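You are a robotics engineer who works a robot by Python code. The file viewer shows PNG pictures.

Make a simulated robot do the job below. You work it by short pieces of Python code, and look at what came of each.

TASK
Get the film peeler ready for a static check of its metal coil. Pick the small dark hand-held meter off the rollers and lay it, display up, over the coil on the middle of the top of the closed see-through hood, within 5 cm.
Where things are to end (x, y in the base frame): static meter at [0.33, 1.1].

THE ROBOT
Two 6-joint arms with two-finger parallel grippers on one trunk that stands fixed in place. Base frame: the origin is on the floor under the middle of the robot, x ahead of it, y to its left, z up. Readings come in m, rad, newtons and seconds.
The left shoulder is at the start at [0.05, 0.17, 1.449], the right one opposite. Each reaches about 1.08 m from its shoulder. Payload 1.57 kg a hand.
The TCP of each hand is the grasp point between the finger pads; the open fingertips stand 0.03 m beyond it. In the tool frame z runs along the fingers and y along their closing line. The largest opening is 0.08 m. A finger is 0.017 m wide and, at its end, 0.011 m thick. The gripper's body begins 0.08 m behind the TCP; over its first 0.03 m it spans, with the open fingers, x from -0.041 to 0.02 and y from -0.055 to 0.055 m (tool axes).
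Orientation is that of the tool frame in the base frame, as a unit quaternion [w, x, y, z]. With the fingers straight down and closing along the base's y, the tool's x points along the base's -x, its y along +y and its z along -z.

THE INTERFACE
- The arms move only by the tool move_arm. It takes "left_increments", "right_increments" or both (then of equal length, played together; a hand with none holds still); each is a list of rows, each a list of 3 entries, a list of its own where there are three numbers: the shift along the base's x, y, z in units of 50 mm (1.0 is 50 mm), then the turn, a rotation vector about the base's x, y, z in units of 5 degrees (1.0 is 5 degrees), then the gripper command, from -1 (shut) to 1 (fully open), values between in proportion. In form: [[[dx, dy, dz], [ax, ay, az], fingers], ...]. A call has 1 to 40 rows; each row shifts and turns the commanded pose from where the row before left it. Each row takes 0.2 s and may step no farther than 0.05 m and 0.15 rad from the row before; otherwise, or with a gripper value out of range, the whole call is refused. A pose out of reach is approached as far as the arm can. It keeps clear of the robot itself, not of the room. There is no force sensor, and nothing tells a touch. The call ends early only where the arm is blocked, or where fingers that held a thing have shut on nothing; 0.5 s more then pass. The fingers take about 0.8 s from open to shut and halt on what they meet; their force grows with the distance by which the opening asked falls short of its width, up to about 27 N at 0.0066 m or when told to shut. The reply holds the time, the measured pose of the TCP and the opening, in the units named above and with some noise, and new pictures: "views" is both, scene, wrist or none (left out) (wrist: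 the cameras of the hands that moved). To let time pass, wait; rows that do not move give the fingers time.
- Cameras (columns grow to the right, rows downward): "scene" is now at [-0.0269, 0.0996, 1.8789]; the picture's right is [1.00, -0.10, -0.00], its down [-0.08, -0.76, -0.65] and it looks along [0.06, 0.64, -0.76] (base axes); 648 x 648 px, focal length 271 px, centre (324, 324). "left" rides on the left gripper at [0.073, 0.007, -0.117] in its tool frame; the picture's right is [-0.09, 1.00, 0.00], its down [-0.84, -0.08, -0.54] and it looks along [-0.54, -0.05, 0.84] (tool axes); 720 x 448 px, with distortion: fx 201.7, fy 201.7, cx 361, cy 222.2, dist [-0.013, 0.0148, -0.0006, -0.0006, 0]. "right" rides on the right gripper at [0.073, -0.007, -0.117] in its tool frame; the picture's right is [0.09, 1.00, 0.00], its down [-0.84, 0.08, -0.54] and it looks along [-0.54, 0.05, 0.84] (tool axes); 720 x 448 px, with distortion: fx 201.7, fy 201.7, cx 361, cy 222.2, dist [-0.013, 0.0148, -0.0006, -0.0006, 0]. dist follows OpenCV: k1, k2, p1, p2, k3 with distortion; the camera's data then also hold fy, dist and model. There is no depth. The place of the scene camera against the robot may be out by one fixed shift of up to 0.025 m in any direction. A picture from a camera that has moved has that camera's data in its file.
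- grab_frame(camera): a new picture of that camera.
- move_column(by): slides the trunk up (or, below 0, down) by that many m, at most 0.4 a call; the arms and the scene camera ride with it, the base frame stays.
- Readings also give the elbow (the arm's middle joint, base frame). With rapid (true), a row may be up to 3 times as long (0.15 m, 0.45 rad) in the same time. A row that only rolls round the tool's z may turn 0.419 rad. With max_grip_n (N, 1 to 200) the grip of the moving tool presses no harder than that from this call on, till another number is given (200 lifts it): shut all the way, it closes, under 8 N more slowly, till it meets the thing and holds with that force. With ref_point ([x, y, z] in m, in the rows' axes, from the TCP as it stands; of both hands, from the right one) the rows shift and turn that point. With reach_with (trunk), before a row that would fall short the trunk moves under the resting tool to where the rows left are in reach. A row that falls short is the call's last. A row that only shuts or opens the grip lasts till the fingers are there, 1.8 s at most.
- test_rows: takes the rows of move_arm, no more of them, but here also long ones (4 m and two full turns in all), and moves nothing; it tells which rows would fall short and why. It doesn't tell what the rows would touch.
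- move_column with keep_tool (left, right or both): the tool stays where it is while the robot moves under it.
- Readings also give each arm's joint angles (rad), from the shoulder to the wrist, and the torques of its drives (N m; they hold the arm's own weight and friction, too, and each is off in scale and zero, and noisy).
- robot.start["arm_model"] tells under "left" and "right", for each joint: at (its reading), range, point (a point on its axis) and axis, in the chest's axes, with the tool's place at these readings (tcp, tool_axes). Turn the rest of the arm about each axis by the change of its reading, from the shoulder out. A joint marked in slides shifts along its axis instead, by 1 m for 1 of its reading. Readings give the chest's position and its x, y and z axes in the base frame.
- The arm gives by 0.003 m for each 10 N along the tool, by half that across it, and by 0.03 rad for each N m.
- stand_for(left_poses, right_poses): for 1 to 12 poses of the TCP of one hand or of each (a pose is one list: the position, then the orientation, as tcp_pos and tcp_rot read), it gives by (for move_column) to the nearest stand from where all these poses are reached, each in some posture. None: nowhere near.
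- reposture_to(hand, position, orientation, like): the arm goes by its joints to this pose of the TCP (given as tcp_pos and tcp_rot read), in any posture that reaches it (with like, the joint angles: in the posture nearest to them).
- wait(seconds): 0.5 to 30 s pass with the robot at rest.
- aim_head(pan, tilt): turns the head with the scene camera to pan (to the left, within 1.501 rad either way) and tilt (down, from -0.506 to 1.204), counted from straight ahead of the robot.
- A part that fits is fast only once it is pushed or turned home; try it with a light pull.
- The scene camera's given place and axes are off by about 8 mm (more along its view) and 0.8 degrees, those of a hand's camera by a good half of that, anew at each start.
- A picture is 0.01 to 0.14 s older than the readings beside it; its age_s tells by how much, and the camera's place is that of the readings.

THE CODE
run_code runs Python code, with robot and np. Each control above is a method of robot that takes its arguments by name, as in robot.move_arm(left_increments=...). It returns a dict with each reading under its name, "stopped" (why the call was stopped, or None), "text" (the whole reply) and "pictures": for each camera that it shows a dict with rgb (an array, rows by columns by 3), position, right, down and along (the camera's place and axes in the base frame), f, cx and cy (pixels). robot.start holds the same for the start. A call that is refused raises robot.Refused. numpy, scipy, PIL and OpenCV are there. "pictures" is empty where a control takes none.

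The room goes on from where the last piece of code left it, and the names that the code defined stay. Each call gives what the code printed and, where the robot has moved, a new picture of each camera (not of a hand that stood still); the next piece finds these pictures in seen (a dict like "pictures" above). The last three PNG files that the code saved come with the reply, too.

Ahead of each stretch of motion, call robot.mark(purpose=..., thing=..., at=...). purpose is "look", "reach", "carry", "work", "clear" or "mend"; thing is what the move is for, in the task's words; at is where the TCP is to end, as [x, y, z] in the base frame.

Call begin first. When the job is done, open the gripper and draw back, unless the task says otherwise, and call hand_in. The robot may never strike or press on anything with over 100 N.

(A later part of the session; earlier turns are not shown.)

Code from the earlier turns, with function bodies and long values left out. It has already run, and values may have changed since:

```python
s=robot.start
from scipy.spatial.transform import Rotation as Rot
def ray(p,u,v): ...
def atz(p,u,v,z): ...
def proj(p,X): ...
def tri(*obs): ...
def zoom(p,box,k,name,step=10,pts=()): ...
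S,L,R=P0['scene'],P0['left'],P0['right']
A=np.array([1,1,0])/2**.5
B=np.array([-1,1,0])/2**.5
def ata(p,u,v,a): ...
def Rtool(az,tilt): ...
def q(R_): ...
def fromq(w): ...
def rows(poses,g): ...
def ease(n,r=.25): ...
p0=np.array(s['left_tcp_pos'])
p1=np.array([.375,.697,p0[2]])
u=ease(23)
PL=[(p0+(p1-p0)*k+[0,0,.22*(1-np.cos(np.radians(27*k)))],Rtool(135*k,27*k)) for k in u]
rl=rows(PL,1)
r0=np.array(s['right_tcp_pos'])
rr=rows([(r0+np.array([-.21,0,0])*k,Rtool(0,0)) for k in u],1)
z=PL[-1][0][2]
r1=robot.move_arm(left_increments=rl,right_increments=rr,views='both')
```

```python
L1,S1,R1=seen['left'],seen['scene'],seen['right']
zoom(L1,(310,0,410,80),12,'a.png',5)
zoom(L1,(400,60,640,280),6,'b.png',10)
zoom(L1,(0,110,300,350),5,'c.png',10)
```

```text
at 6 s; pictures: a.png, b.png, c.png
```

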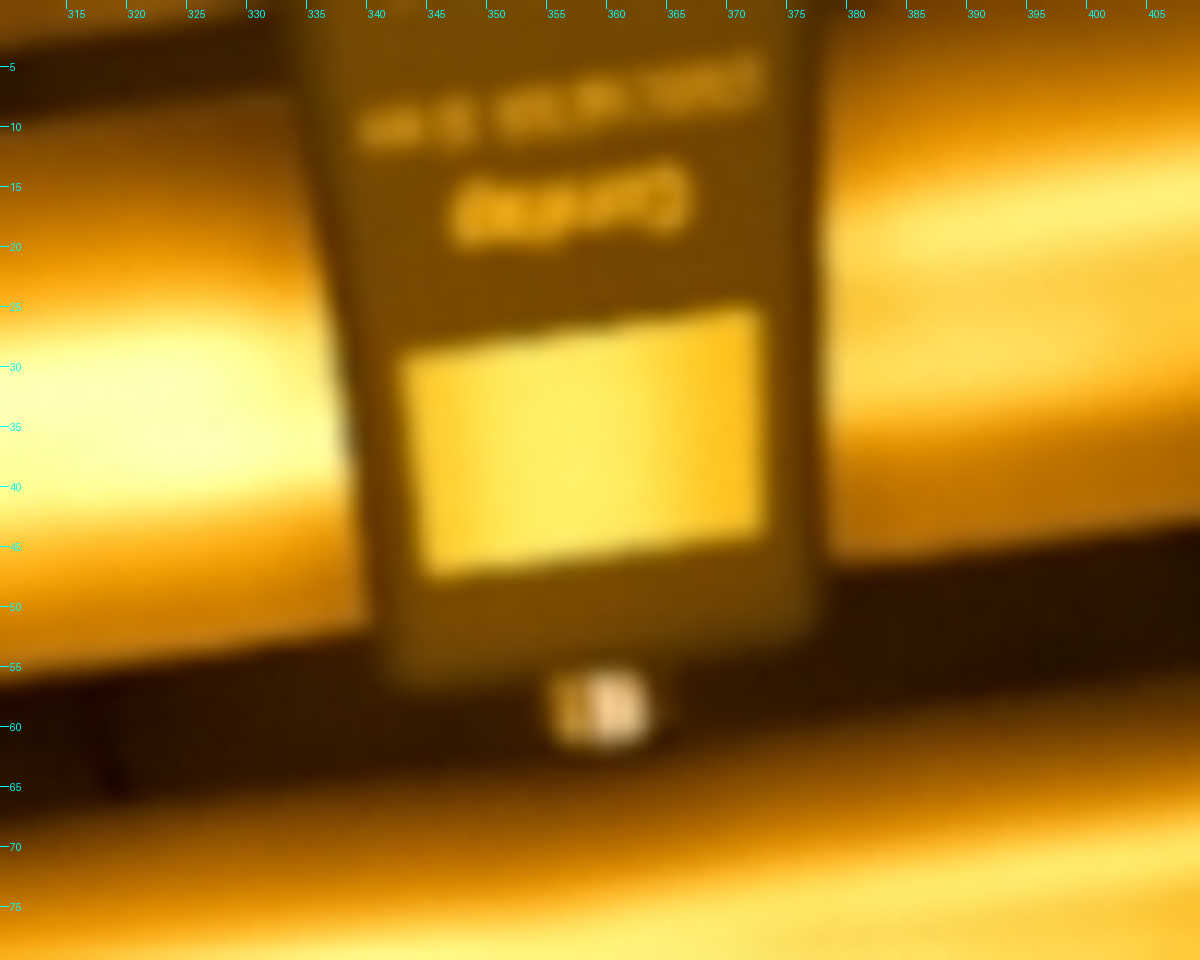

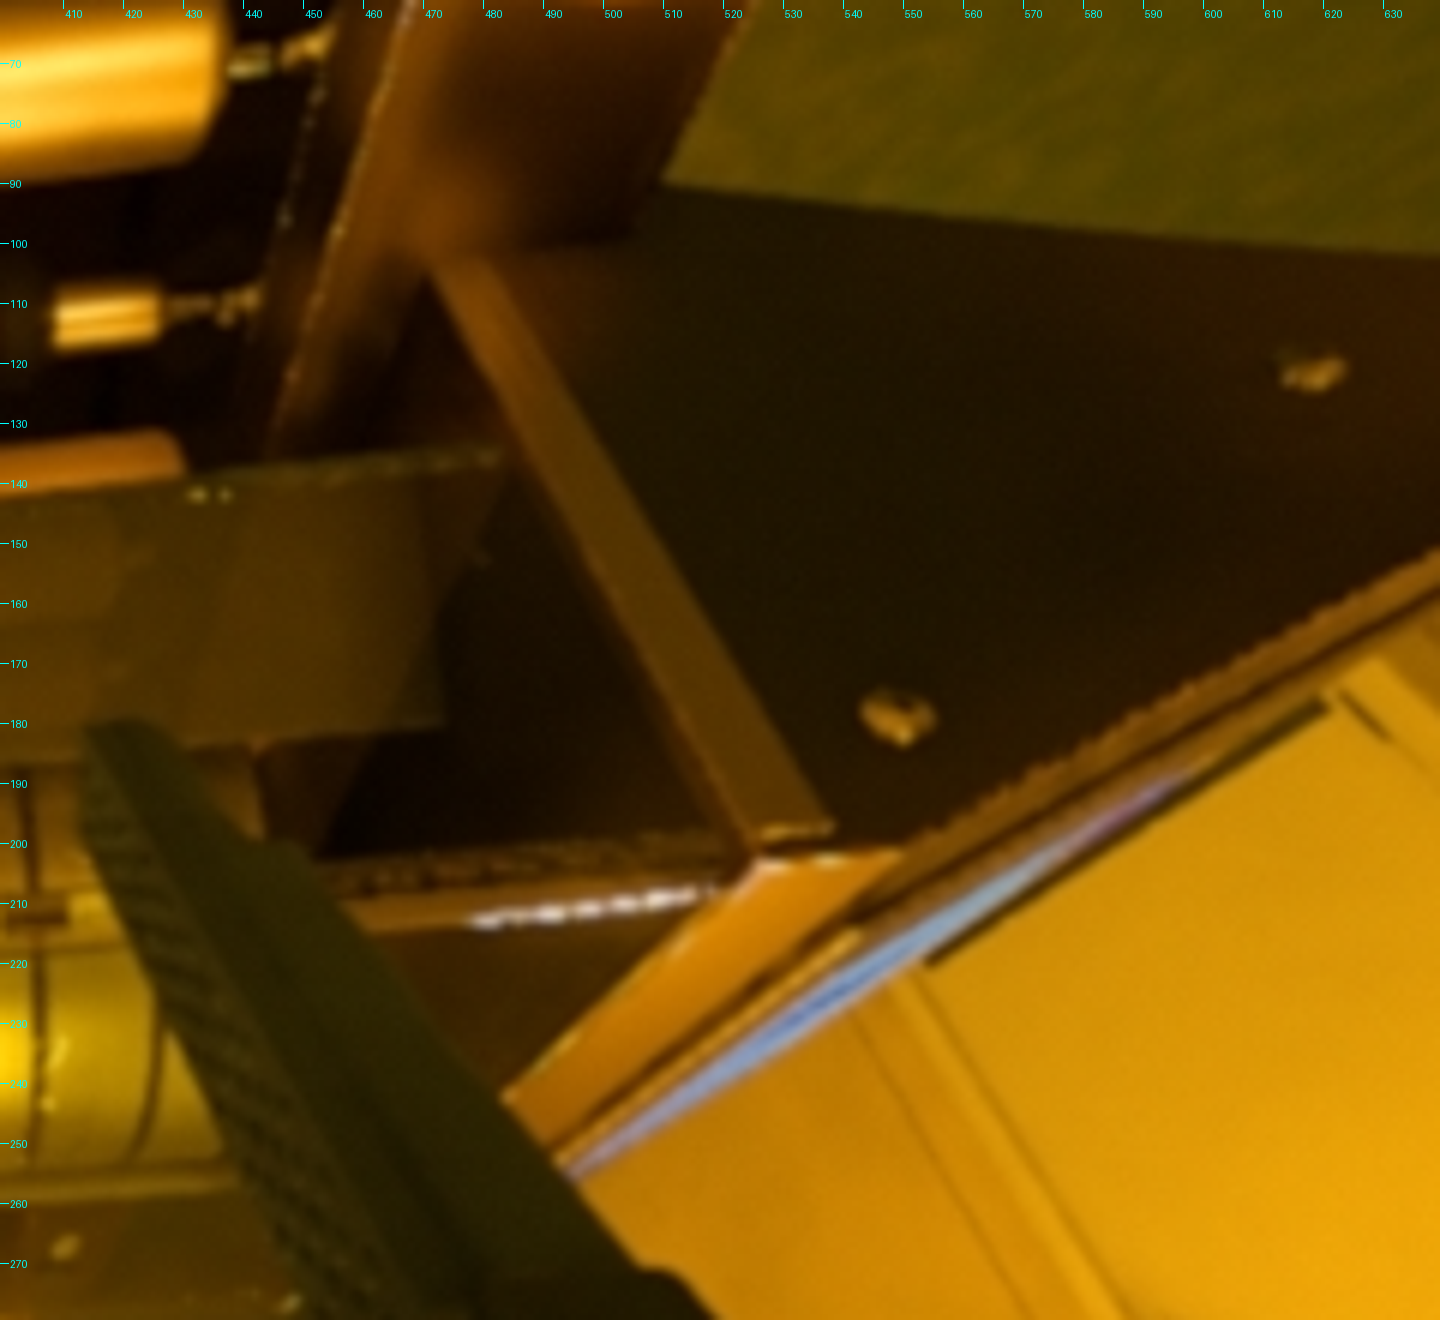

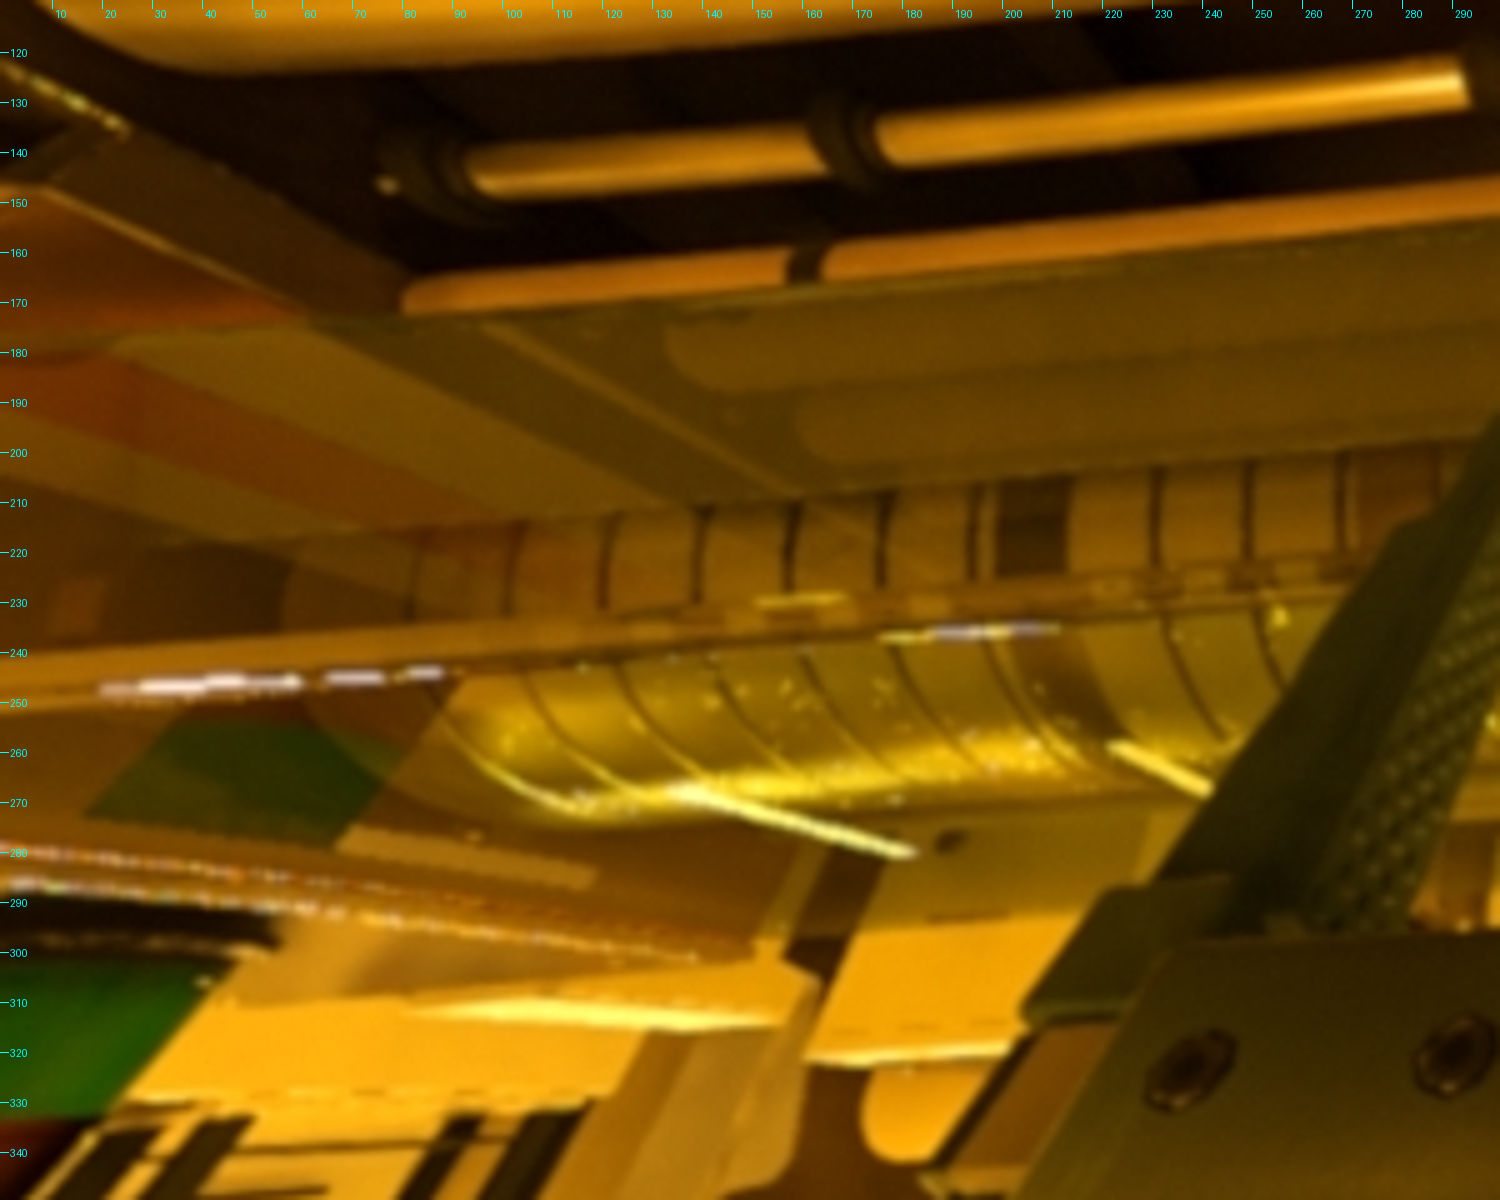

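```python
def ab(X): return np.array([X@A,X@B,X[2]]).round(4)
def T(n,*o):
    X,e=tri(*o); print(n,X.round(4),ab(X),e); return X
# scene px from the 16x crop (origin 370,330)
f=lambda x,y:(370+x/16-.5,330+y/16-.5)
T('probe',(S,*f(297,368)),(L1,360,58.5))
T('disp c',(S,*f(400,415)),(L1,358.4,36.7))
T('console corner',(S,350.5,333.5),(L1,525,203))
T('screw',(S,343,347.5),(L1,549,180))
T('rail/console',(S,339,381),(L1,509,90))
T('estop',(S1,475,516),(R1,490,96))
for z in [.86,.875,.89]:
    print(z,[ab(atz(L1,u,v,z)) for u,v in [(335.5,20),(340,51),(378.3,20),(378.8,46),(342,57),(377,54)]])
for z in [1.08,1.1,1.12]:
    print(z,[ab(atz(L1,u,v,z)) for u,v in [(495,211),(195,236),(45,246)]],[ab(atz(S,u,v,z)) for u,v in [(445,230.5),(356,326),(400,276)]])
```

```text
probe [0.3247 0.7375 0.8787] [0.7511 0.2919 0.8787] [0.0107, 0.0107]
disp c [0.3472 0.7145 0.8862] [0.7508 0.2597 0.8862] [0.0115, 0.0115]
console corner [0.1151 0.6398 1.1681] [0.5338 0.371  1.1681] [0.0066, 0.0066]
screw [0.088  0.6059 1.1367] [0.4907 0.3662 1.1367] [0.0084, 0.0084]
rail/console [0.0859 0.5873 0.9321] [0.476  0.3545 0.9321] [0.015, 0.015]
estop [0.4885 0.1444 0.7547] [ 0.4475 -0.2433  0.7547] [0.0021, 0.0021]
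0.86 [array([0.7846, 0.2316, 0.86  ]), array([0.7844, 0.2727, 0.86  ]), array([0.7133, 0.2385, 0.86  ]), array([0.7127, 0.2726, 0.86  ]), array([0.7823, 0.282 , 0.86  ]), array([0.7162, 0.2841, 0.86  ])]
0.875 [array([0.7835, 0.2277, 0.875 ]), array([0.7834, 0.2675, 0.875 ]), array([0.7146, 0.2343, 0.875 ]), array([0.714 , 0.2674, 0.875 ]), array([0.7813, 0.2765, 0.875 ]), array([0.7173, 0.2785, 0.875 ])]
0.89 [array([0.7825, 0.2238, 0.89  ]), array([0.7824, 0.2622, 0.89  ]), array([0.7158, 0.2302, 0.89  ]), array([0.7153, 0.2621, 0.89  ]), array([0.7803, 0.271 , 0.89  ]), array([0.7185, 0.2729, 0.89  ])]
1.08 [array([0.4651, 0.5269, 1.08  ]), array([1.1957, 0.5301, 1.08  ]), array([1.5509, 0.5204, 1.08  ])] [array([1.5058, 0.4327, 1.08  ]), array([0.6426, 0.4179, 1.08  ]), array([1.0118, 0.4335, 1.08  ])]
1.1 [array([0.4888, 0.4925, 1.1   ]), array([1.1591, 0.4955, 1.1   ]), array([1.4849, 0.4866, 1.1   ])] [array([1.4694, 0.4241, 1.1   ]), array([0.6278, 0.4097, 1.1   ]), array([0.9878, 0.4249, 1.1   ])]
1.12 [array([0.5126, 0.4582, 1.12  ]), array([1.1225, 0.4609, 1.12  ]), array([1.4189, 0.4528, 1.12  ])] [array([1.433 , 0.4155, 1.12  ]), array([0.613 , 0.4015, 1.12  ]), array([0.9637, 0.4163, 1.12  ])]
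at 6 s; pictures: none, as the robot has not moved
```

```python
robot.mark(purpose='reach',thing='static meter',at=[.378,.682,.895])
r2=robot.move_column(by=-.29)
print(r2['text'])
```

```text
time_s: 9.4
left_tcp_pos: [0.3742, 0.6976, 0.9624]
left_tcp_rot: [-0.089, 0.898, -0.373, -0.216]
left_opening: 0.0802
left_joint angles: [0.859, 0.0, 0.086, 0.117, -0.471, -1.538, 1.504]
left_joint torques: [0.36, -0.02, -0.14, 0.35, -0.36, 0.09, -0.04]
left_elbow: [0.3788, 0.5509, 1.1583]
right_tcp_pos: [0.5834, -0.1705, 0.9379]
right_tcp_rot: [-0.001, 0.0, 1.0, -0.001]
right_opening: 0.0801
right_joint angles: [0.0, 0.0, 0.049, 0.084, 0.0, -1.573, 0.0]
right_joint torques: [0.3, 0.02, -0.21, -0.28, -0.01, -0.04, -0.01]
right_elbow: [0.4836, -0.1697, 1.1598]
trunk travel left (down, up): [-0.664, 0.306]
chest position: [0.0019, 0.0011, 1.1581]
chest axes: [[1.0, 0.0, -0.001], [0.0, 1.0, -0.0007], [0.001, 0.0007, 1.0]]
head pan, tilt: [1.473, 0.869]
at 9 s; pictures: scene, right, left
```

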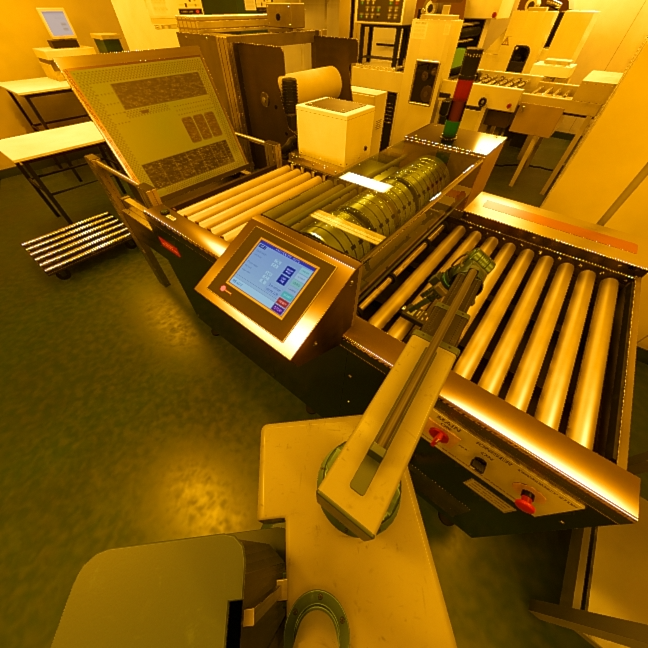

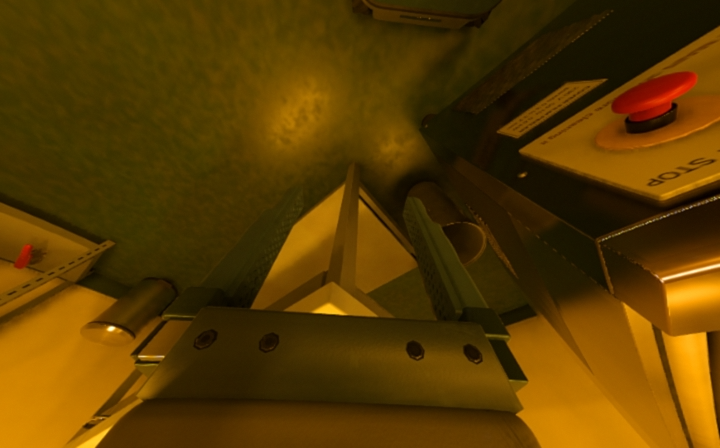

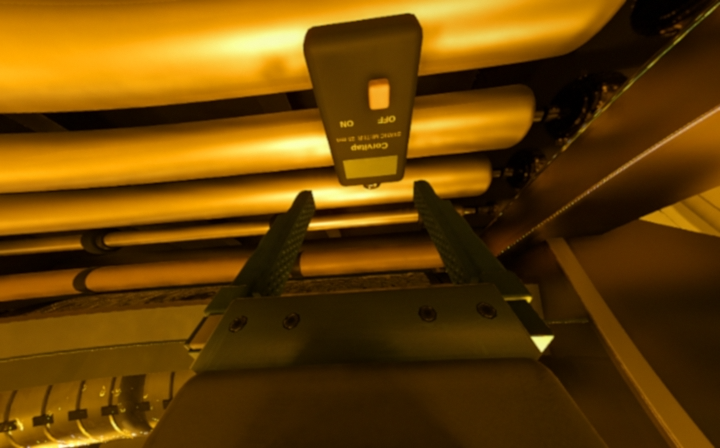

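```python
L2,S2,R2=seen['left'],seen['scene'],seen['right']
def gam(p,g=.6):
    o=dict(p);o['rgb']=(255*(p['rgb']/255.)**g).astype(np.uint8);return o
zoom(gam(L2),(280,0,450,220),6,'a.png',10)
zoom(gam(S2),(240,110,520,360),5,'b.png',10)
```

```text
at 9 s; pictures: a.png, b.png
```

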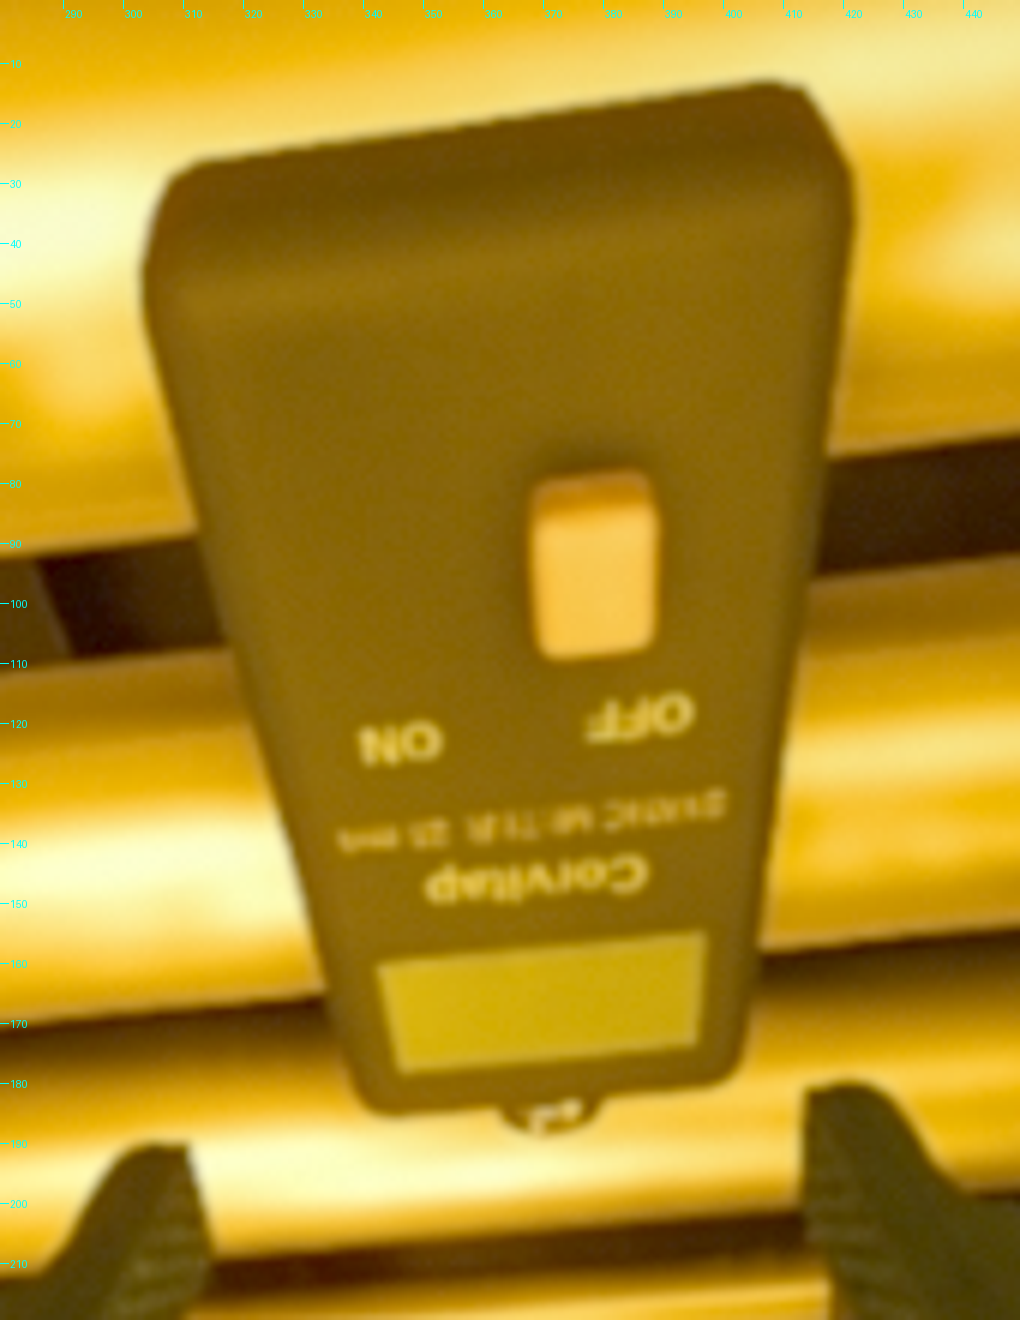

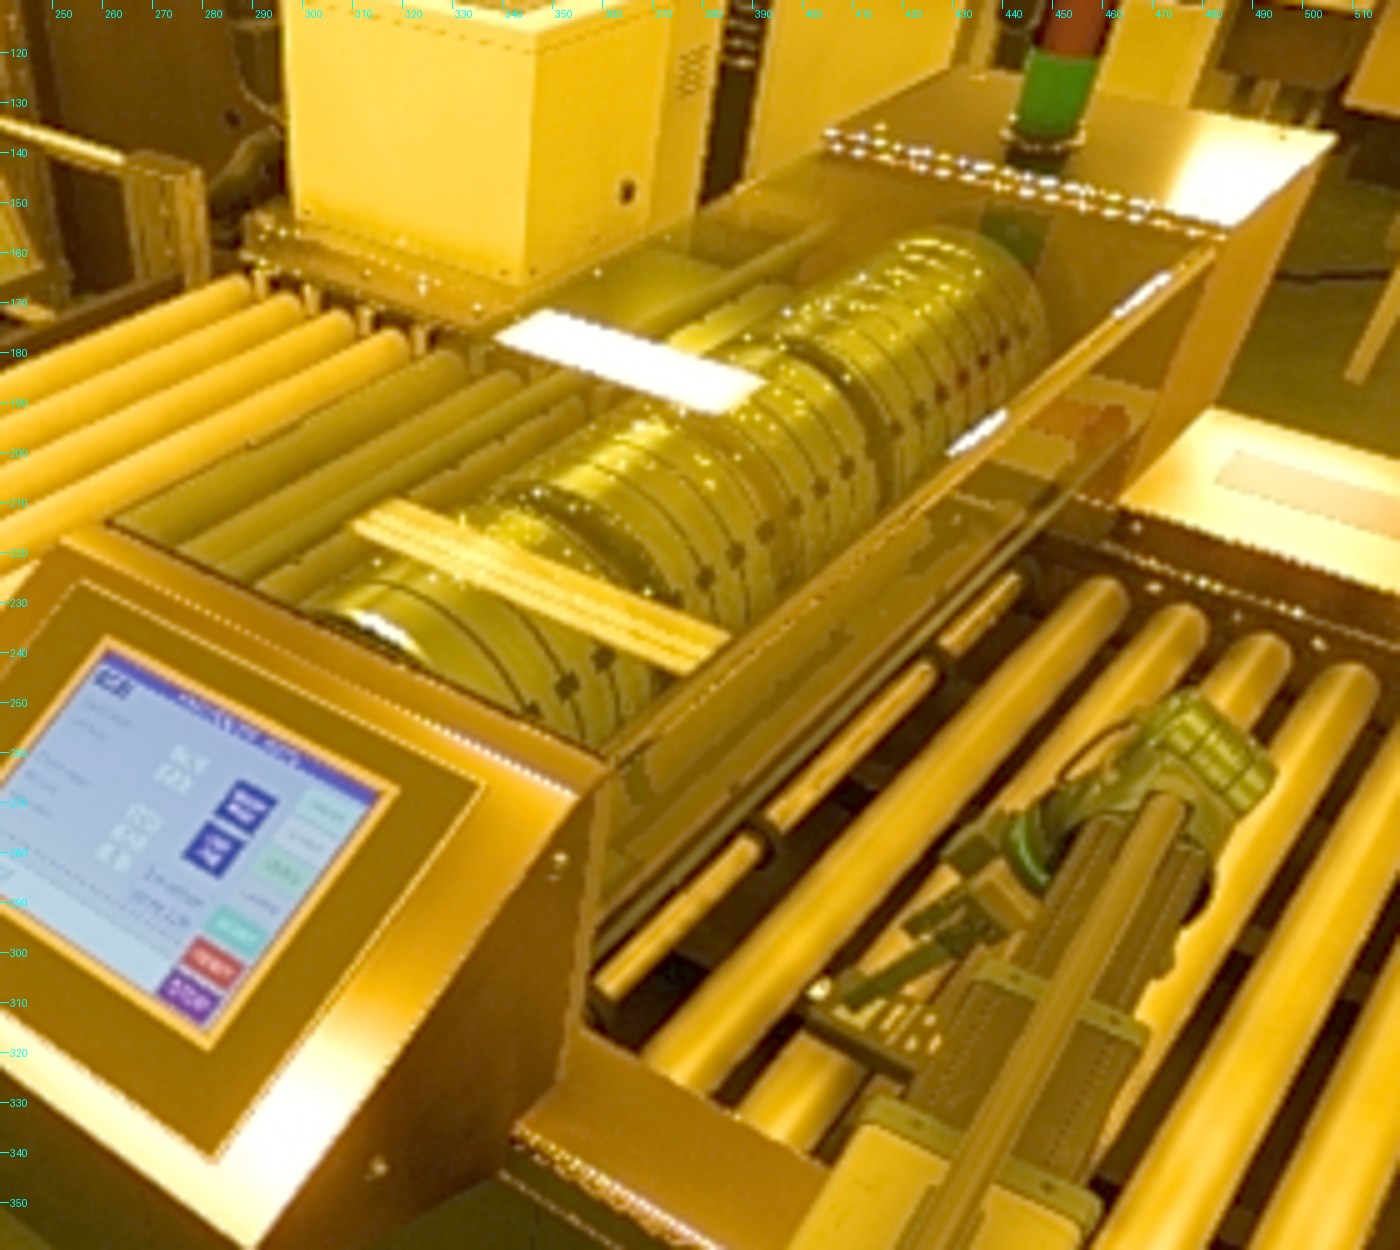

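```python
from scipy.optimize import least_squares
for n,a_,b_ in [('d1',(342.7,28.8),(342.2,160.2)),('d2',(372.8,25),(397,154.8)),('d3',(373.2,44),(395.6,173.6)),('d4',(345,47.7),(346,178.5))]:
    T(n,(L1,*a_),(L2,*b_))
Rt=fromq(r2['left_tcp_rot']);pt=np.array(r2['left_tcp_pos'])
for y in (-.04,.04):
    for x in (.0085,0,-.0085): print(x,y,proj(L2,pt+Rt.apply([x,y,.03])).round(1))
views={'S':(S,0),'S1':(S1,0),'S2':(S2,0),'L':(L,1),'L1':(L1,1),'L2':(L2,1),'R':(R,2),'R1':(R1,2),'R2':(R2,2)}
F={
'frn':[('S',591,318.5),('L',575,298.5),('R',625,331.5)],
'frf':[('S',598,287.5),('L',609,330),('R',636,362)],
'lab1':[('S',584,302),('L',606,305),('R',648,341)],
'lab2':[('S',586,293),('L',618,315.5),('R',652,351.5)],
'nro':[('S',545.5,529),('L',279,5),('R',539,17)],
'nri':[('S',551.5,497.5),('L',334,62),('R',553.5,81)],
'scr':[('S',568,313.5),('L',599,279),('R',651.5,317.5)],
'probe':[('S',*f(297,368)),('L1',360,58.5),('S2',403.5,307.5)],
'dispc':[('S',*f(400,415)),('L1',358.4,36.7),('L2',370.2,167.2)],
'ccorner':[('S',350.5,333.5),('L1',525,203),('S2',360,261.5)],
'cscrew':[('S',343,347.5),('L1',549,180),('S2',351.5,281.3)],
'cscrew2':[('L1',618.5,122),('S2',315,343)],
'railc':[('S',339,381),('L1',509,90),('S2',342,335)],
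'estop':[('S1',475,516),('R1',490,96)],
'd1':[('L1',342.7,28.8),('L2',342.2,160.2)],'d2':[('L1',372.8,25),('L2',397,154.8)],'d3':[('L1',373.2,44),('L2',395.6,173.6)],'d4':[('L1',345,47.7),('L2',346,178.5)],
'hous1':[('S',458.5,219),('S2',485,155.5)],
'hous2':[('S',391.5,195.5),('S2',404,135.5),('L1',163,306)],
'hous3':[('S',479.5,197.5),('S2',507,136.5)],
}
def corr(p,e):
    M=np.c_[p['right'],p['down'],p['along']]
    o=dict(p);o['position']=np.array(p['position'])+M@e[:3]
    M2=M@Rot.from_rotvec(e[3:]).as_matrix()
    o['right'],o['down'],o['along']=M2.T;return o
def fit(F,tips=True):
    names=list(F);X0=np.array([tri(*[(views[v][0],u,w) for v,u,w in F[n]])[0] for n in names])
    sig=np.r_[[.014]*3,[.012]*3,[.003]*3,[.006]*3,[.003]*3,[.006]*3]
    def res(x):
        E=x[:18].reshape(3,6);X=x[18:].reshape(-1,3);C={k:corr(p,E[i]) for k,(p,i) in views.items()}
        r=[x[:18]/sig]
        for n,Xi in zip(names,X):
            for v,u,w in F[n]: r.append((proj(C[v],Xi)-[u,w])/.8)
        if tips:
            r.append((proj(C['L2'],pt+Rt.apply([.006,-.04,.03]))-[311,190.3])/[1,3])
            r.append((proj(C['L2'],pt+Rt.apply([.006,.04,.03]))-[413.7,181])/[1,3])
        return np.concatenate(r)
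    o=least_squares(res,np.r_[np.zeros(18),X0.ravel()],loss='soft_l1',x_scale=.01)
    E=o.x[:18].reshape(3,6);print(E.round(4),'rms',np.sqrt(np.mean(o.fun[18:]**2)).round(2),o.fun[-4:].round(1))
    for n,Xi in zip(names,o.x[18:].reshape(-1,3)): print(n,ab(Xi))
    return E,{k:corr(p,E[i]) for k,(p,i) in views.items()}
E,C=fit(F)
print('tcp',ab(pt))
```

```text
d1 [0.3812 0.7113 0.8947] [0.7725 0.2335 0.8947] [0.0003, 0.0003]
d2 [0.3471 0.6776 0.8944] [0.7246 0.2337 0.8944] [0.0003, 0.0003]
d3 [0.3306 0.694  0.8943] [0.7245 0.2569 0.8943] [0.0005, 0.0005]
d4 [0.3645 0.7282 0.8945] [0.7726 0.2571 0.8945] [0.0002, 0.0002]
0.0085 -0.04 [310.5 197.4]
0 -0.04 [312.9 206.7]
-0.0085 -0.04 [315.1 215.6]
0.0085 0.04 [411.8 188.7]
0 0.04 [411.3 198.6]
-0.0085 0.04 [410.9 207.9]
[[-0.0089  0.0073 -0.0224 -0.0009  0.0146 -0.0105]
 [-0.0006  0.0062  0.0016 -0.003  -0.0016  0.0025]
 [ 0.0007  0.0008  0.0048  0.0011 -0.0062 -0.0044]] rms 0.7 [ 0.7  0.5 -0.6  0.5]
frn [ 1.5314 -0.3814  0.929 ]
frf [ 1.8177 -0.3801  0.9259]
lab1 [ 1.6346 -0.3346  0.9307]
lab2 [ 1.7223 -0.3322  0.9316]
nro [ 0.4825 -0.3852  0.9314]
nri [ 0.5791 -0.3846  0.9305]
scr [ 1.5265 -0.2964  0.9086]
probe [0.7499 0.284  0.8895]
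dispc [0.7496 0.2514 0.898 ]
ccorner [0.5354 0.3687 1.1719]
cscrew [0.4919 0.3627 1.1398]
cscrew2 [0.3421 0.3611 1.0376]
railc [0.4734 0.3499 0.934 ]
estop [ 0.4335 -0.2627  0.7852]
d1 [0.7738 0.2394 0.8983]
d2 [0.7255 0.2399 0.8977]
d3 [0.7254 0.2632 0.898 ]
d4 [0.774  0.2631 0.8984]
hous1 [1.4883 0.3714 1.1877]
hous2 [1.4207 0.7348 1.2101]
hous3 [1.7664 0.3658 1.2032]
tcp [0.7579 0.2287 0.9624]
at 9 s; pictures: none, as the robot has not moved
```

```python
F.pop('hous2',None)
def fit(F):
    names=list(F);X0=np.array([tri(*[(views[v][0],u,w) for v,u,w in F[n]])[0] for n in names])
    sig=np.r_[[.014]*3,[.012]*3,[.003]*3,[.006]*3,[.003]*3,[.006]*3]
    tips=[([.0085,-.04,.03],[311,190.3]),([-.0085,-.04,.03],[315,208.5]),([.0085,.04,.03],[413.7,181]),([-.0085,.04,.03],[413.3,200.5])]
    def res(x):
        E=x[:18].reshape(3,6);X=x[18:].reshape(-1,3);C={k:corr(p,E[i]) for k,(p,i) in views.items()}
        r=[x[:18]/sig]
        for n,Xi in zip(names,X):
            for v,u,w in F[n]: r.append((proj(C[v],Xi)-[u,w])/.8)
        for t_,uv in tips: r.append((proj(C['L2'],pt+Rt.apply(t_))-uv)/[1,1.5])
        return np.concatenate(r)
    o=least_squares(res,np.r_[np.zeros(18),X0.ravel()],loss='soft_l1',x_scale=.01)
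    E=o.x[:18].reshape(3,6);print(E.round(4),'rms',np.sqrt(np.mean(o.fun[18:]**2)).round(2),o.fun[-8:].round(1))
    for n,Xi in zip(names,o.x[18:].reshape(-1,3)): print(n,ab(Xi))
    return E,{k:corr(p,E[i]) for k,(p,i) in views.items()}
E,C=fit(F)
for z in [.893,.889]:
    print(z,'left side',[ab(atz(C['L2'],u,v,z))[:2] for u,v in [(303.5,52),(312,87),(317.5,107),(333.5,165),(337.5,180)]])
    print(z,'right side',[ab(atz(C['L2'],u,v,z))[:2] for u,v in [(421.8,38),(417.3,76),(415,95),(406,157.5),(403.7,174)]])
    print('far end',ab(atz(C['L2'],355,184.6,z)),ab(atz(C['L2'],390,181.5,z)),'near top',ab(atz(C['L2'],362,37,z)))
for z in [.87,.875,.88]: print('near bottom',ab(atz(C['L2'],360,19.3,z)))
for nm,p,cols in [('L1',L1,[300,400]),('L2',L2,[270,450])]:
    for c in cols:
        col=p['rgb'][:240,c-1:c+2,0].astype(float).mean(1);g=np.gradient(col)
        print(nm,c,[(i,int(g[i])) for i in range(1,239) if abs(g[i])>9 and abs(g[i])>=abs(g[i-1]) and abs(g[i])>abs(g[i+1])])
```

```text
[[-0.0045  0.0059 -0.0187 -0.0003  0.015  -0.0036]
 [-0.0009  0.0054  0.002  -0.0006 -0.0008  0.0027]
 [ 0.0005  0.0006  0.0047  0.0007 -0.0037 -0.0079]] rms 0.65 [ 0.1 -0.1  0.7  0.3 -0.1 -0.  -0.6  0.2]
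frn [ 1.5114 -0.3805  0.9363]
frf [ 1.7859 -0.3794  0.9353]
lab1 [ 1.6109 -0.3347  0.9386]
lab2 [ 1.6951 -0.3324  0.9401]
nro [ 0.4815 -0.384   0.9303]
nri [ 0.5781 -0.3835  0.93  ]
scr [ 1.5072 -0.2969  0.916 ]
probe [0.7498 0.2811 0.8927]
dispc [0.7497 0.2498 0.8982]
ccorner [0.5383 0.3649 1.1726]
cscrew [0.495  0.3592 1.1407]
cscrew2 [0.3455 0.358  1.039 ]
railc [0.4755 0.3475 0.9368]
estop [ 0.4331 -0.2613  0.7841]
d1 [0.7737 0.238  0.8982]
d2 [0.7257 0.2386 0.8976]
d3 [0.7255 0.2618 0.8976]
d4 [0.7739 0.2617 0.8981]
hous1 [1.4925 0.3636 1.1842]
hous3 [1.7701 0.3564 1.1992]
0.893 left side [array([0.783 , 0.1616]), array([0.7836, 0.1797]), array([0.7836, 0.1927]), array([0.7835, 0.2476]), array([0.7836, 0.2682])]
0.893 right side [array([0.7167, 0.1622]), array([0.7162, 0.1806]), array([0.716 , 0.1921]), array([0.7162, 0.247 ]), array([0.7162, 0.2685])]
far end [0.7667 0.2778 0.893 ] [0.7297 0.278  0.893 ] near top [0.7495 0.1584 0.893 ]
0.889 left side [array([0.7838, 0.1629]), array([0.7845, 0.1816]), array([0.7845, 0.195 ]), array([0.7844, 0.2513]), array([0.7845, 0.2726])]
0.889 right side [array([0.7157, 0.1635]), array([0.7152, 0.1825]), array([0.7149, 0.1943]), array([0.7152, 0.2508]), array([0.7152, 0.2729])]
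far end [0.7671 0.2824 0.889 ] [0.729  0.2826 0.889 ] near top [0.7494 0.1597 0.889 ]
near bottom [0.7495 0.1576 0.87  ]
near bottom [0.7496 0.1563 0.875 ]
near bottom [0.7497 0.155  0.88  ]
L1 300 [(5, -31), (12, 29), (19, 12), (51, -12), (57, -55), (70, 23), (98, -30), (102, -30), (145, 34), (152, -33), (191, -11)]
L1 400 [(5, 11), (9, 12), (35, -15), (44, -46), (57, 16), (61, 15), (65, 18), (84, -24), (90, -30), (134, 38), (142, -40), (187, -9), (208, -14), (215, 13), (220, 14), (228, 14)]
L2 270 [(93, -52), (113, 32), (126, 13), (167, -9), (171, -46), (181, 14), (184, 12), (187, 11), (189, 11), (213, -40), (226, 11), (229, -18)]
L2 450 [(71, -45), (92, 25), (105, 14), (116, 11), (143, -14), (154, -45), (163, 10), (173, 15), (193, -20), (197, -30)]
at 9 s; pictures: none, as the robot has not moved
```

```python
# tangent rays (view,u,v,roller index,side)
obs=[('L2',270,93,0,1),('L2',450,71,0,1),('L2',270,113,1,-1),('L2',450,92,1,-1),('L2',270,171,1,1),('L2',450,154,1,1),('L2',270,213,2,1),('L2',450,197,2,1),
('L1',300,5,0,1),('L1',300,12,1,-1),('L1',300,57,1,1),('L1',400,44,1,1),('L1',300,102,2,1),('L1',400,90,2,1),('L1',300,69,2,-1),('L1',400,57,2,-1)]
def rs(x):
    b0,pit,zc,r=x;out=[]
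    for v,u,w,i,sd in obs:
        o,d=ray(C[v],u,w);o2=np.array([o@B,o[2]]);d2=np.array([d@B,d[2]]);d2/=np.linalg.norm(d2)
        n=np.array([-d2[1],d2[0]]);out.append((o2-[b0+pit*i,zc])@n-sd*r)
    return out
o=least_squares(rs,[.18,.08,.84,.03]);print(o.x.round(4),'top',o.x[2]+o.x[3],(o.fun*1000).round(1))
# hood edge from scene views and hand camera
def line(obs):
    M=[];y=[]
    for v,u,w in obs:
        o,d=ray(C[v],u,w);d2=np.array([d@B,d[2]]);d2/=np.linalg.norm(d2);n=np.array([-d2[1],d2[0]]);M.append(n);y.append(n@[o@B,o[2]])
    x=np.linalg.lstsq(np.array(M),np.array(y),rcond=None)[0];return x.round(4),((np.array(M)@x-y)*1000).round(1)
print('hood front edge',line([('L1',495,211),('L1',195,236),('L1',45,246),('S',445,230.5),('S2',468,168),('S2',435,196)]))
print('hood back edge',line([('L1',170,296),('L1',210,293),('S',273,284),('S',352,227),('S2',261,213.5),('S2',330,179.5),('S2',402,141)]))
```

```text
[0.1783 0.0803 0.8378 0.0298] top 0.8675448468364968 [-4.4 -4.8 -0.3 -0.9 -0.2  0.4  2.5  2.  11.2 -0.2 -2.2 -2.4 -0.6 -1.2
  0.4  1.3]
hood front edge (array([0.3768, 1.1728]), array([-1.3, -1.1,  2.6,  0.2, -1.2,  0.9]))
hood back edge (array([0.7394, 1.1762]), array([-1.2, -1. ,  0.4, -3.6,  1.2,  4.9, -0.8]))
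at 9 s; pictures: none, as the robot has not moved
```

```python
g=.750*A+.208*B
cmd=np.array([.375,.697,0])
robot.mark(purpose='reach',thing='static meter',at=[g[0],g[1],.906])
Rg=Rtool(135,27)
r3=robot.move_arm(left_increments=rows([(cmd+(g-cmd)*k,Rg) for k in [0,.5,1]],1))
cmd=g.copy()
print(r3['stopped'],ab(np.array(r3['left_tcp_pos'])))
assert r3['stopped'] is None and abs(np.array(r3['left_tcp_pos'])@A-.75)<.003
r4=robot.move_column(by=-.056)
print(r4['text'],ab(np.array(r4['left_tcp_pos'])))
```

```text
None [0.7508 0.2102 0.9611]
time_s: 11.3
left_tcp_pos: [0.3836, 0.6784, 0.9063]
left_tcp_rot: [-0.09, 0.898, -0.373, -0.216]
left_opening: 0.0802
left_joint angles: [0.826, 0.0, 0.082, 0.113, -0.473, -1.552, 1.532]
left_joint torques: [-0.03, -0.02, -0.16, -0.37, -0.35, 0.04, -0.01]
left_elbow: [0.3861, 0.531, 1.1025]
right_tcp_pos: [0.5829, -0.1708, 0.8818]
right_tcp_rot: [-0.001, 0.0, 1.0, -0.001]
right_opening: 0.0801
right_joint angles: [0.0, 0.0, 0.049, 0.084, 0.0, -1.573, 0.0]
right_joint torques: [0.01, 0.03, 0.07, -0.16, -0.01, -0.03, 0.0]
right_elbow: [0.4827, -0.1674, 1.1002]
trunk travel left (down, up): [-0.608, 0.362]
chest position: [0.0009, 0.0016, 1.1023]
chest axes: [[1.0, 0.0, -0.0009], [0.0, 1.0, -0.0007], [0.0009, 0.0007, 1.0]]
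head pan, tilt: [1.473, 0.869] [0.7509 0.2085 0.9063]
at 11 s; pictures: scene, right, left
```

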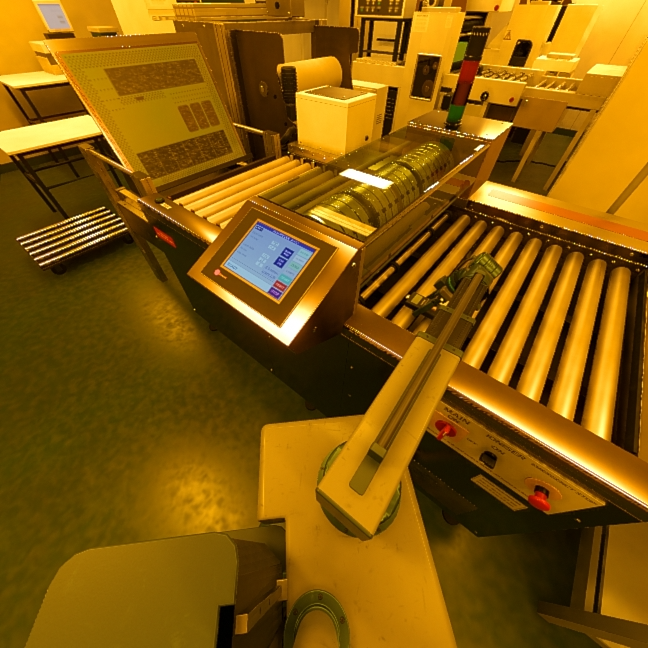

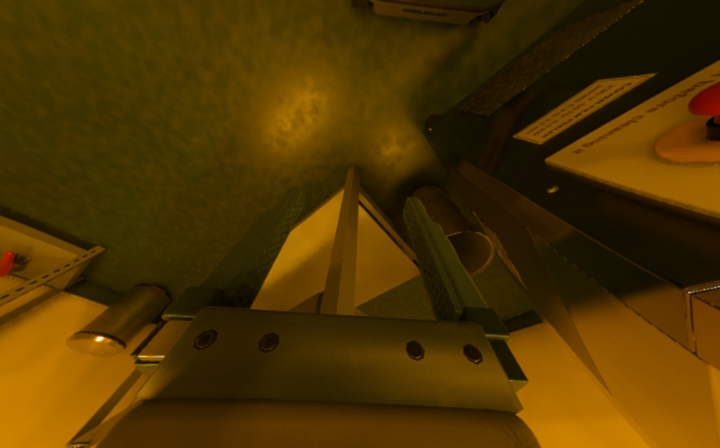

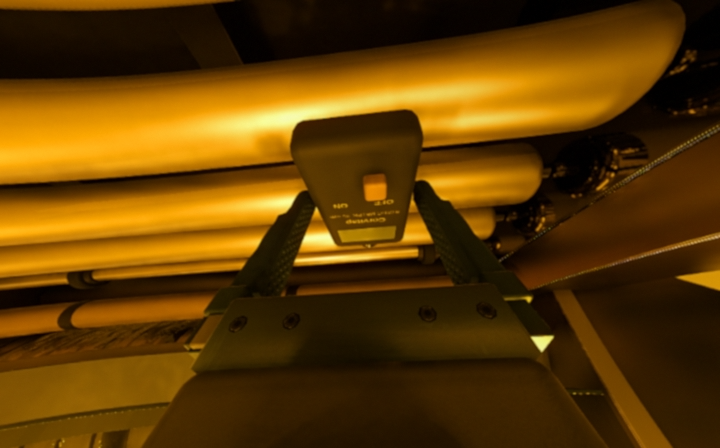

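```python
L3,S3=seen['left'],seen['scene'];C['L3']=corr(L3,E[1])
pts=[proj(C['L3'],a*A+b*B+[0,0,z]) for a,b,z in [(.7737,.238,.898),(.7257,.2386,.898),(.7255,.2618,.898),(.7739,.2617,.898)]+[(a,b,z) for a in (.716,.7836) for b in (.157,.218) for z in (.87,.898)]]
zoom(gam(L3),(270,90,450,270),6,'a.png',10,pts)
col=L3['rgb'][95:130,355:358,0].astype(float).mean(1);v=95+np.argmin(np.gradient(col));print(v)
print('near bottom edge',line([('L2',360,19.3),('L3',356,v)]))
```

```text
114
near bottom edge (array([0.1541, 0.8834]), array([0., 0.]))
at 11 s; pictures: a.png
```

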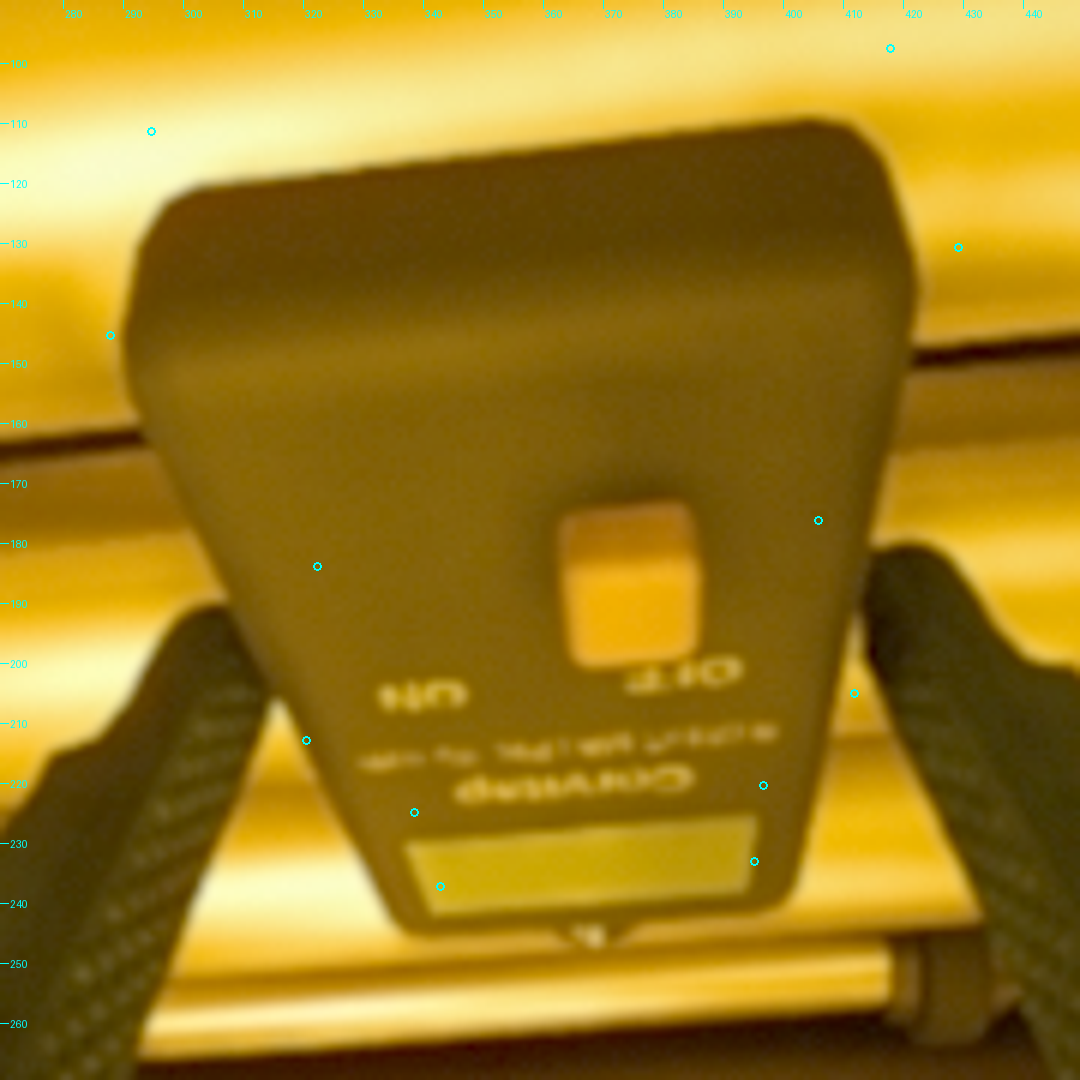

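```python
for p in (L1,r1['pictures']['left'],L2,L3): print(ab(np.array(p['position'])),p['along'],p['down'])
fr=[robot.grab_frame(camera='left')['pictures']['left'] for _ in range(4)]
for p in fr: print(ab(np.array(p['position'])),p['along'])
views['L3']=(L3,1)
for n,uv in [('d1',(337,230)),('d2',(395.5,225.5)),('d3',(393.8,238)),('d4',(341.3,242))]: F[n].append(('L3',*uv))
F['on']=[('L2',346.2,123.6),('L3',340,205.5)]
F['sw']=[('L2',379,109),('L3',375,200)]
E,C=fit(F)
print('near bottom edge',line([('L2',360,19.3),('L3',356,114.3)]))
print('far top edge',line([('L1',350,56.3),('L2',355,184.6),('L3',350,244.8)]))
for c in (250,470):
    col=L3['rgb'][:260,c-1:c+2,0].astype(float).mean(1);g_=np.gradient(col)
    print(c,[(i,int(g_[i])) for i in range(1,259) if abs(g_[i])>9 and abs(g_[i])>=abs(g_[i-1]) and abs(g_[i])>abs(g_[i+1])])
```

```text
[0.7524 0.1113 1.322 ] [-0.5744  0.647  -0.5015] [-0.2943  0.4085  0.864 ]
[0.7524 0.1113 1.322 ] [-0.5744  0.647  -0.5015] [-0.2943  0.4085  0.864 ]
[0.7514 0.1092 1.0312] [-0.5754  0.6457 -0.502 ] [-0.2953  0.4084  0.8637]
[0.7451 0.0898 0.9769] [-0.5757  0.6462 -0.5009] [-0.2946  0.4075  0.8644]
[0.7451 0.0898 0.9769] [-0.5757  0.6462 -0.5009]
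[0.7451 0.0898 0.9769] [-0.5757  0.6462 -0.5009]
[0.7451 0.0898 0.9769] [-0.5757  0.6462 -0.5009]
[0.7451 0.0898 0.9769] [-0.5757  0.6462 -0.5009]
[[ 0.0031  0.0015 -0.0134 -0.0053  0.0123  0.0029]
 [-0.0007  0.0074  0.0025  0.0117 -0.0009 -0.0006]
 [ 0.0023  0.0007  0.004   0.0042 -0.0028 -0.0148]] rms 0.78 [-0.  -0.2  0.5  0.3 -0.1 -0.  -0.6  0.3]
frn [ 1.4872 -0.3768  0.9395]
frf [ 1.7475 -0.3754  0.9395]
lab1 [ 1.5827 -0.3318  0.942 ]
lab2 [ 1.663  -0.3295  0.9436]
nro [ 0.4788 -0.3824  0.9315]
nri [ 0.5752 -0.3815  0.9309]
scr [ 1.4841 -0.2947  0.9194]
probe [0.7502 0.2776 0.8908]
dispc [0.7498 0.245  0.9023]
ccorner [0.5411 0.3604 1.1727]
cscrew [0.4979 0.3549 1.1409]
cscrew2 [0.349  0.3531 1.0393]
railc [0.4766 0.3444 0.9382]
estop [ 0.4292 -0.2599  0.7871]
d1 [0.7732 0.2317 0.9059]
d2 [0.7276 0.2319 0.9059]
d3 [0.7274 0.2547 0.9053]
d4 [0.7736 0.2549 0.9053]
hous1 [1.4942 0.3572 1.174 ]
hous3 [1.7717 0.3493 1.1864]
on [0.7648 0.1978 0.9078]
sw [0.743  0.1863 0.9145]
near bottom edge (array([0.1531, 0.8864]), array([-0.,  0.]))
far top edge (array([0.2685, 0.9019]), array([-0.5,  1.1, -0.8]))
250 [(63, 17), (165, -50), (169, 22), (184, 16), (225, -16), (235, 12), (256, -38)]
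470 [(34, 14), (131, -12), (142, -53), (147, 16), (160, 9), (173, 10), (199, -12), (207, -18), (218, 10), (228, -25)]
at 11 s; pictures: none, as the robot has not moved
```

```python
def setpos(p,a,b,z):
    o=dict(p);o['position']=a*A+b*B+[0,0,z]
    for k in ('right','down','along'): o[k]=np.mean([x[k] for x in (L1,L2,L3)],0)
    return o
views['L1']=(setpos(L1,.7522,.110,1.322),1);views['L2']=(setpos(L2,.7522,.110,1.032),1);views['L3']=(setpos(L3,.7443,.0903,.976),1)
E,C=fit(F)
for n in ('d1','d3'):
    o={v:(C[v],u,w) for v,u,w in F[n]}
    for a_,b_ in [('L1','L2'),('L1','L3'),('L2','L3')]: print(n,a_,b_,ab(tri(o[a_],o[b_])[0]))
print('near bottom edge',line([('L2',360,19.3),('L3',356,114.3)]))
zoom(gam(fr[-1]),(270,90,450,270),6,'a.png',10)
zoom(gam(L2),(0,0,720,448),2,'b.png',20)
zoom(gam(L3),(0,0,720,448),2,'c.png',20)
```

```text
[[-0.001   0.006  -0.0146 -0.001   0.0151 -0.0008]
 [ 0.0004  0.0043  0.002  -0.0001 -0.0037  0.0018]
 [ 0.0012  0.0005  0.0044  0.0023 -0.004  -0.0092]] rms 0.64 [ 0.  -0.1  0.7  0.3  0.  -0.1 -0.5  0.2]
frn [ 1.5026 -0.3805  0.9372]
frf [ 1.7724 -0.3796  0.9365]
lab1 [ 1.6005 -0.3351  0.9397]
lab2 [ 1.6833 -0.3329  0.9412]
nro [ 0.4808 -0.383   0.9302]
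nri [ 0.5773 -0.3826  0.9299]
scr [ 1.4981 -0.2976  0.9172]
probe [0.7494 0.2784 0.8929]
dispc [0.7496 0.2465 0.9014]
ccorner [0.5389 0.3613 1.1722]
cscrew [0.4959 0.3558 1.1404]
cscrew2 [0.3473 0.3549 1.0388]
railc [0.4764 0.3449 0.9375]
estop [ 0.432  -0.2607  0.7849]
d1 [0.7729 0.2344 0.9025]
d2 [0.7263 0.2346 0.9025]
d3 [0.7263 0.2574 0.9024]
d4 [0.7733 0.2576 0.9024]
hous1 [1.4953 0.3596 1.1794]
hous3 [1.7728 0.3518 1.1938]
on [0.7644 0.2014 0.9025]
sw [0.7417 0.1894 0.9093]
d1 L1 L2 [0.773  0.2345 0.9023]
d1 L1 L3 [0.7728 0.2344 0.9026]
d1 L2 L3 [0.7728 0.2341 0.9027]
d3 L1 L2 [0.726  0.2583 0.9009]
d3 L1 L3 [0.726  0.2577 0.9026]
d3 L2 L3 [0.7266 0.2555 0.9036]
near bottom edge (array([0.1553, 0.8795]), array([0., 0.]))
at 11 s; pictures: a.png, b.png, c.png
```

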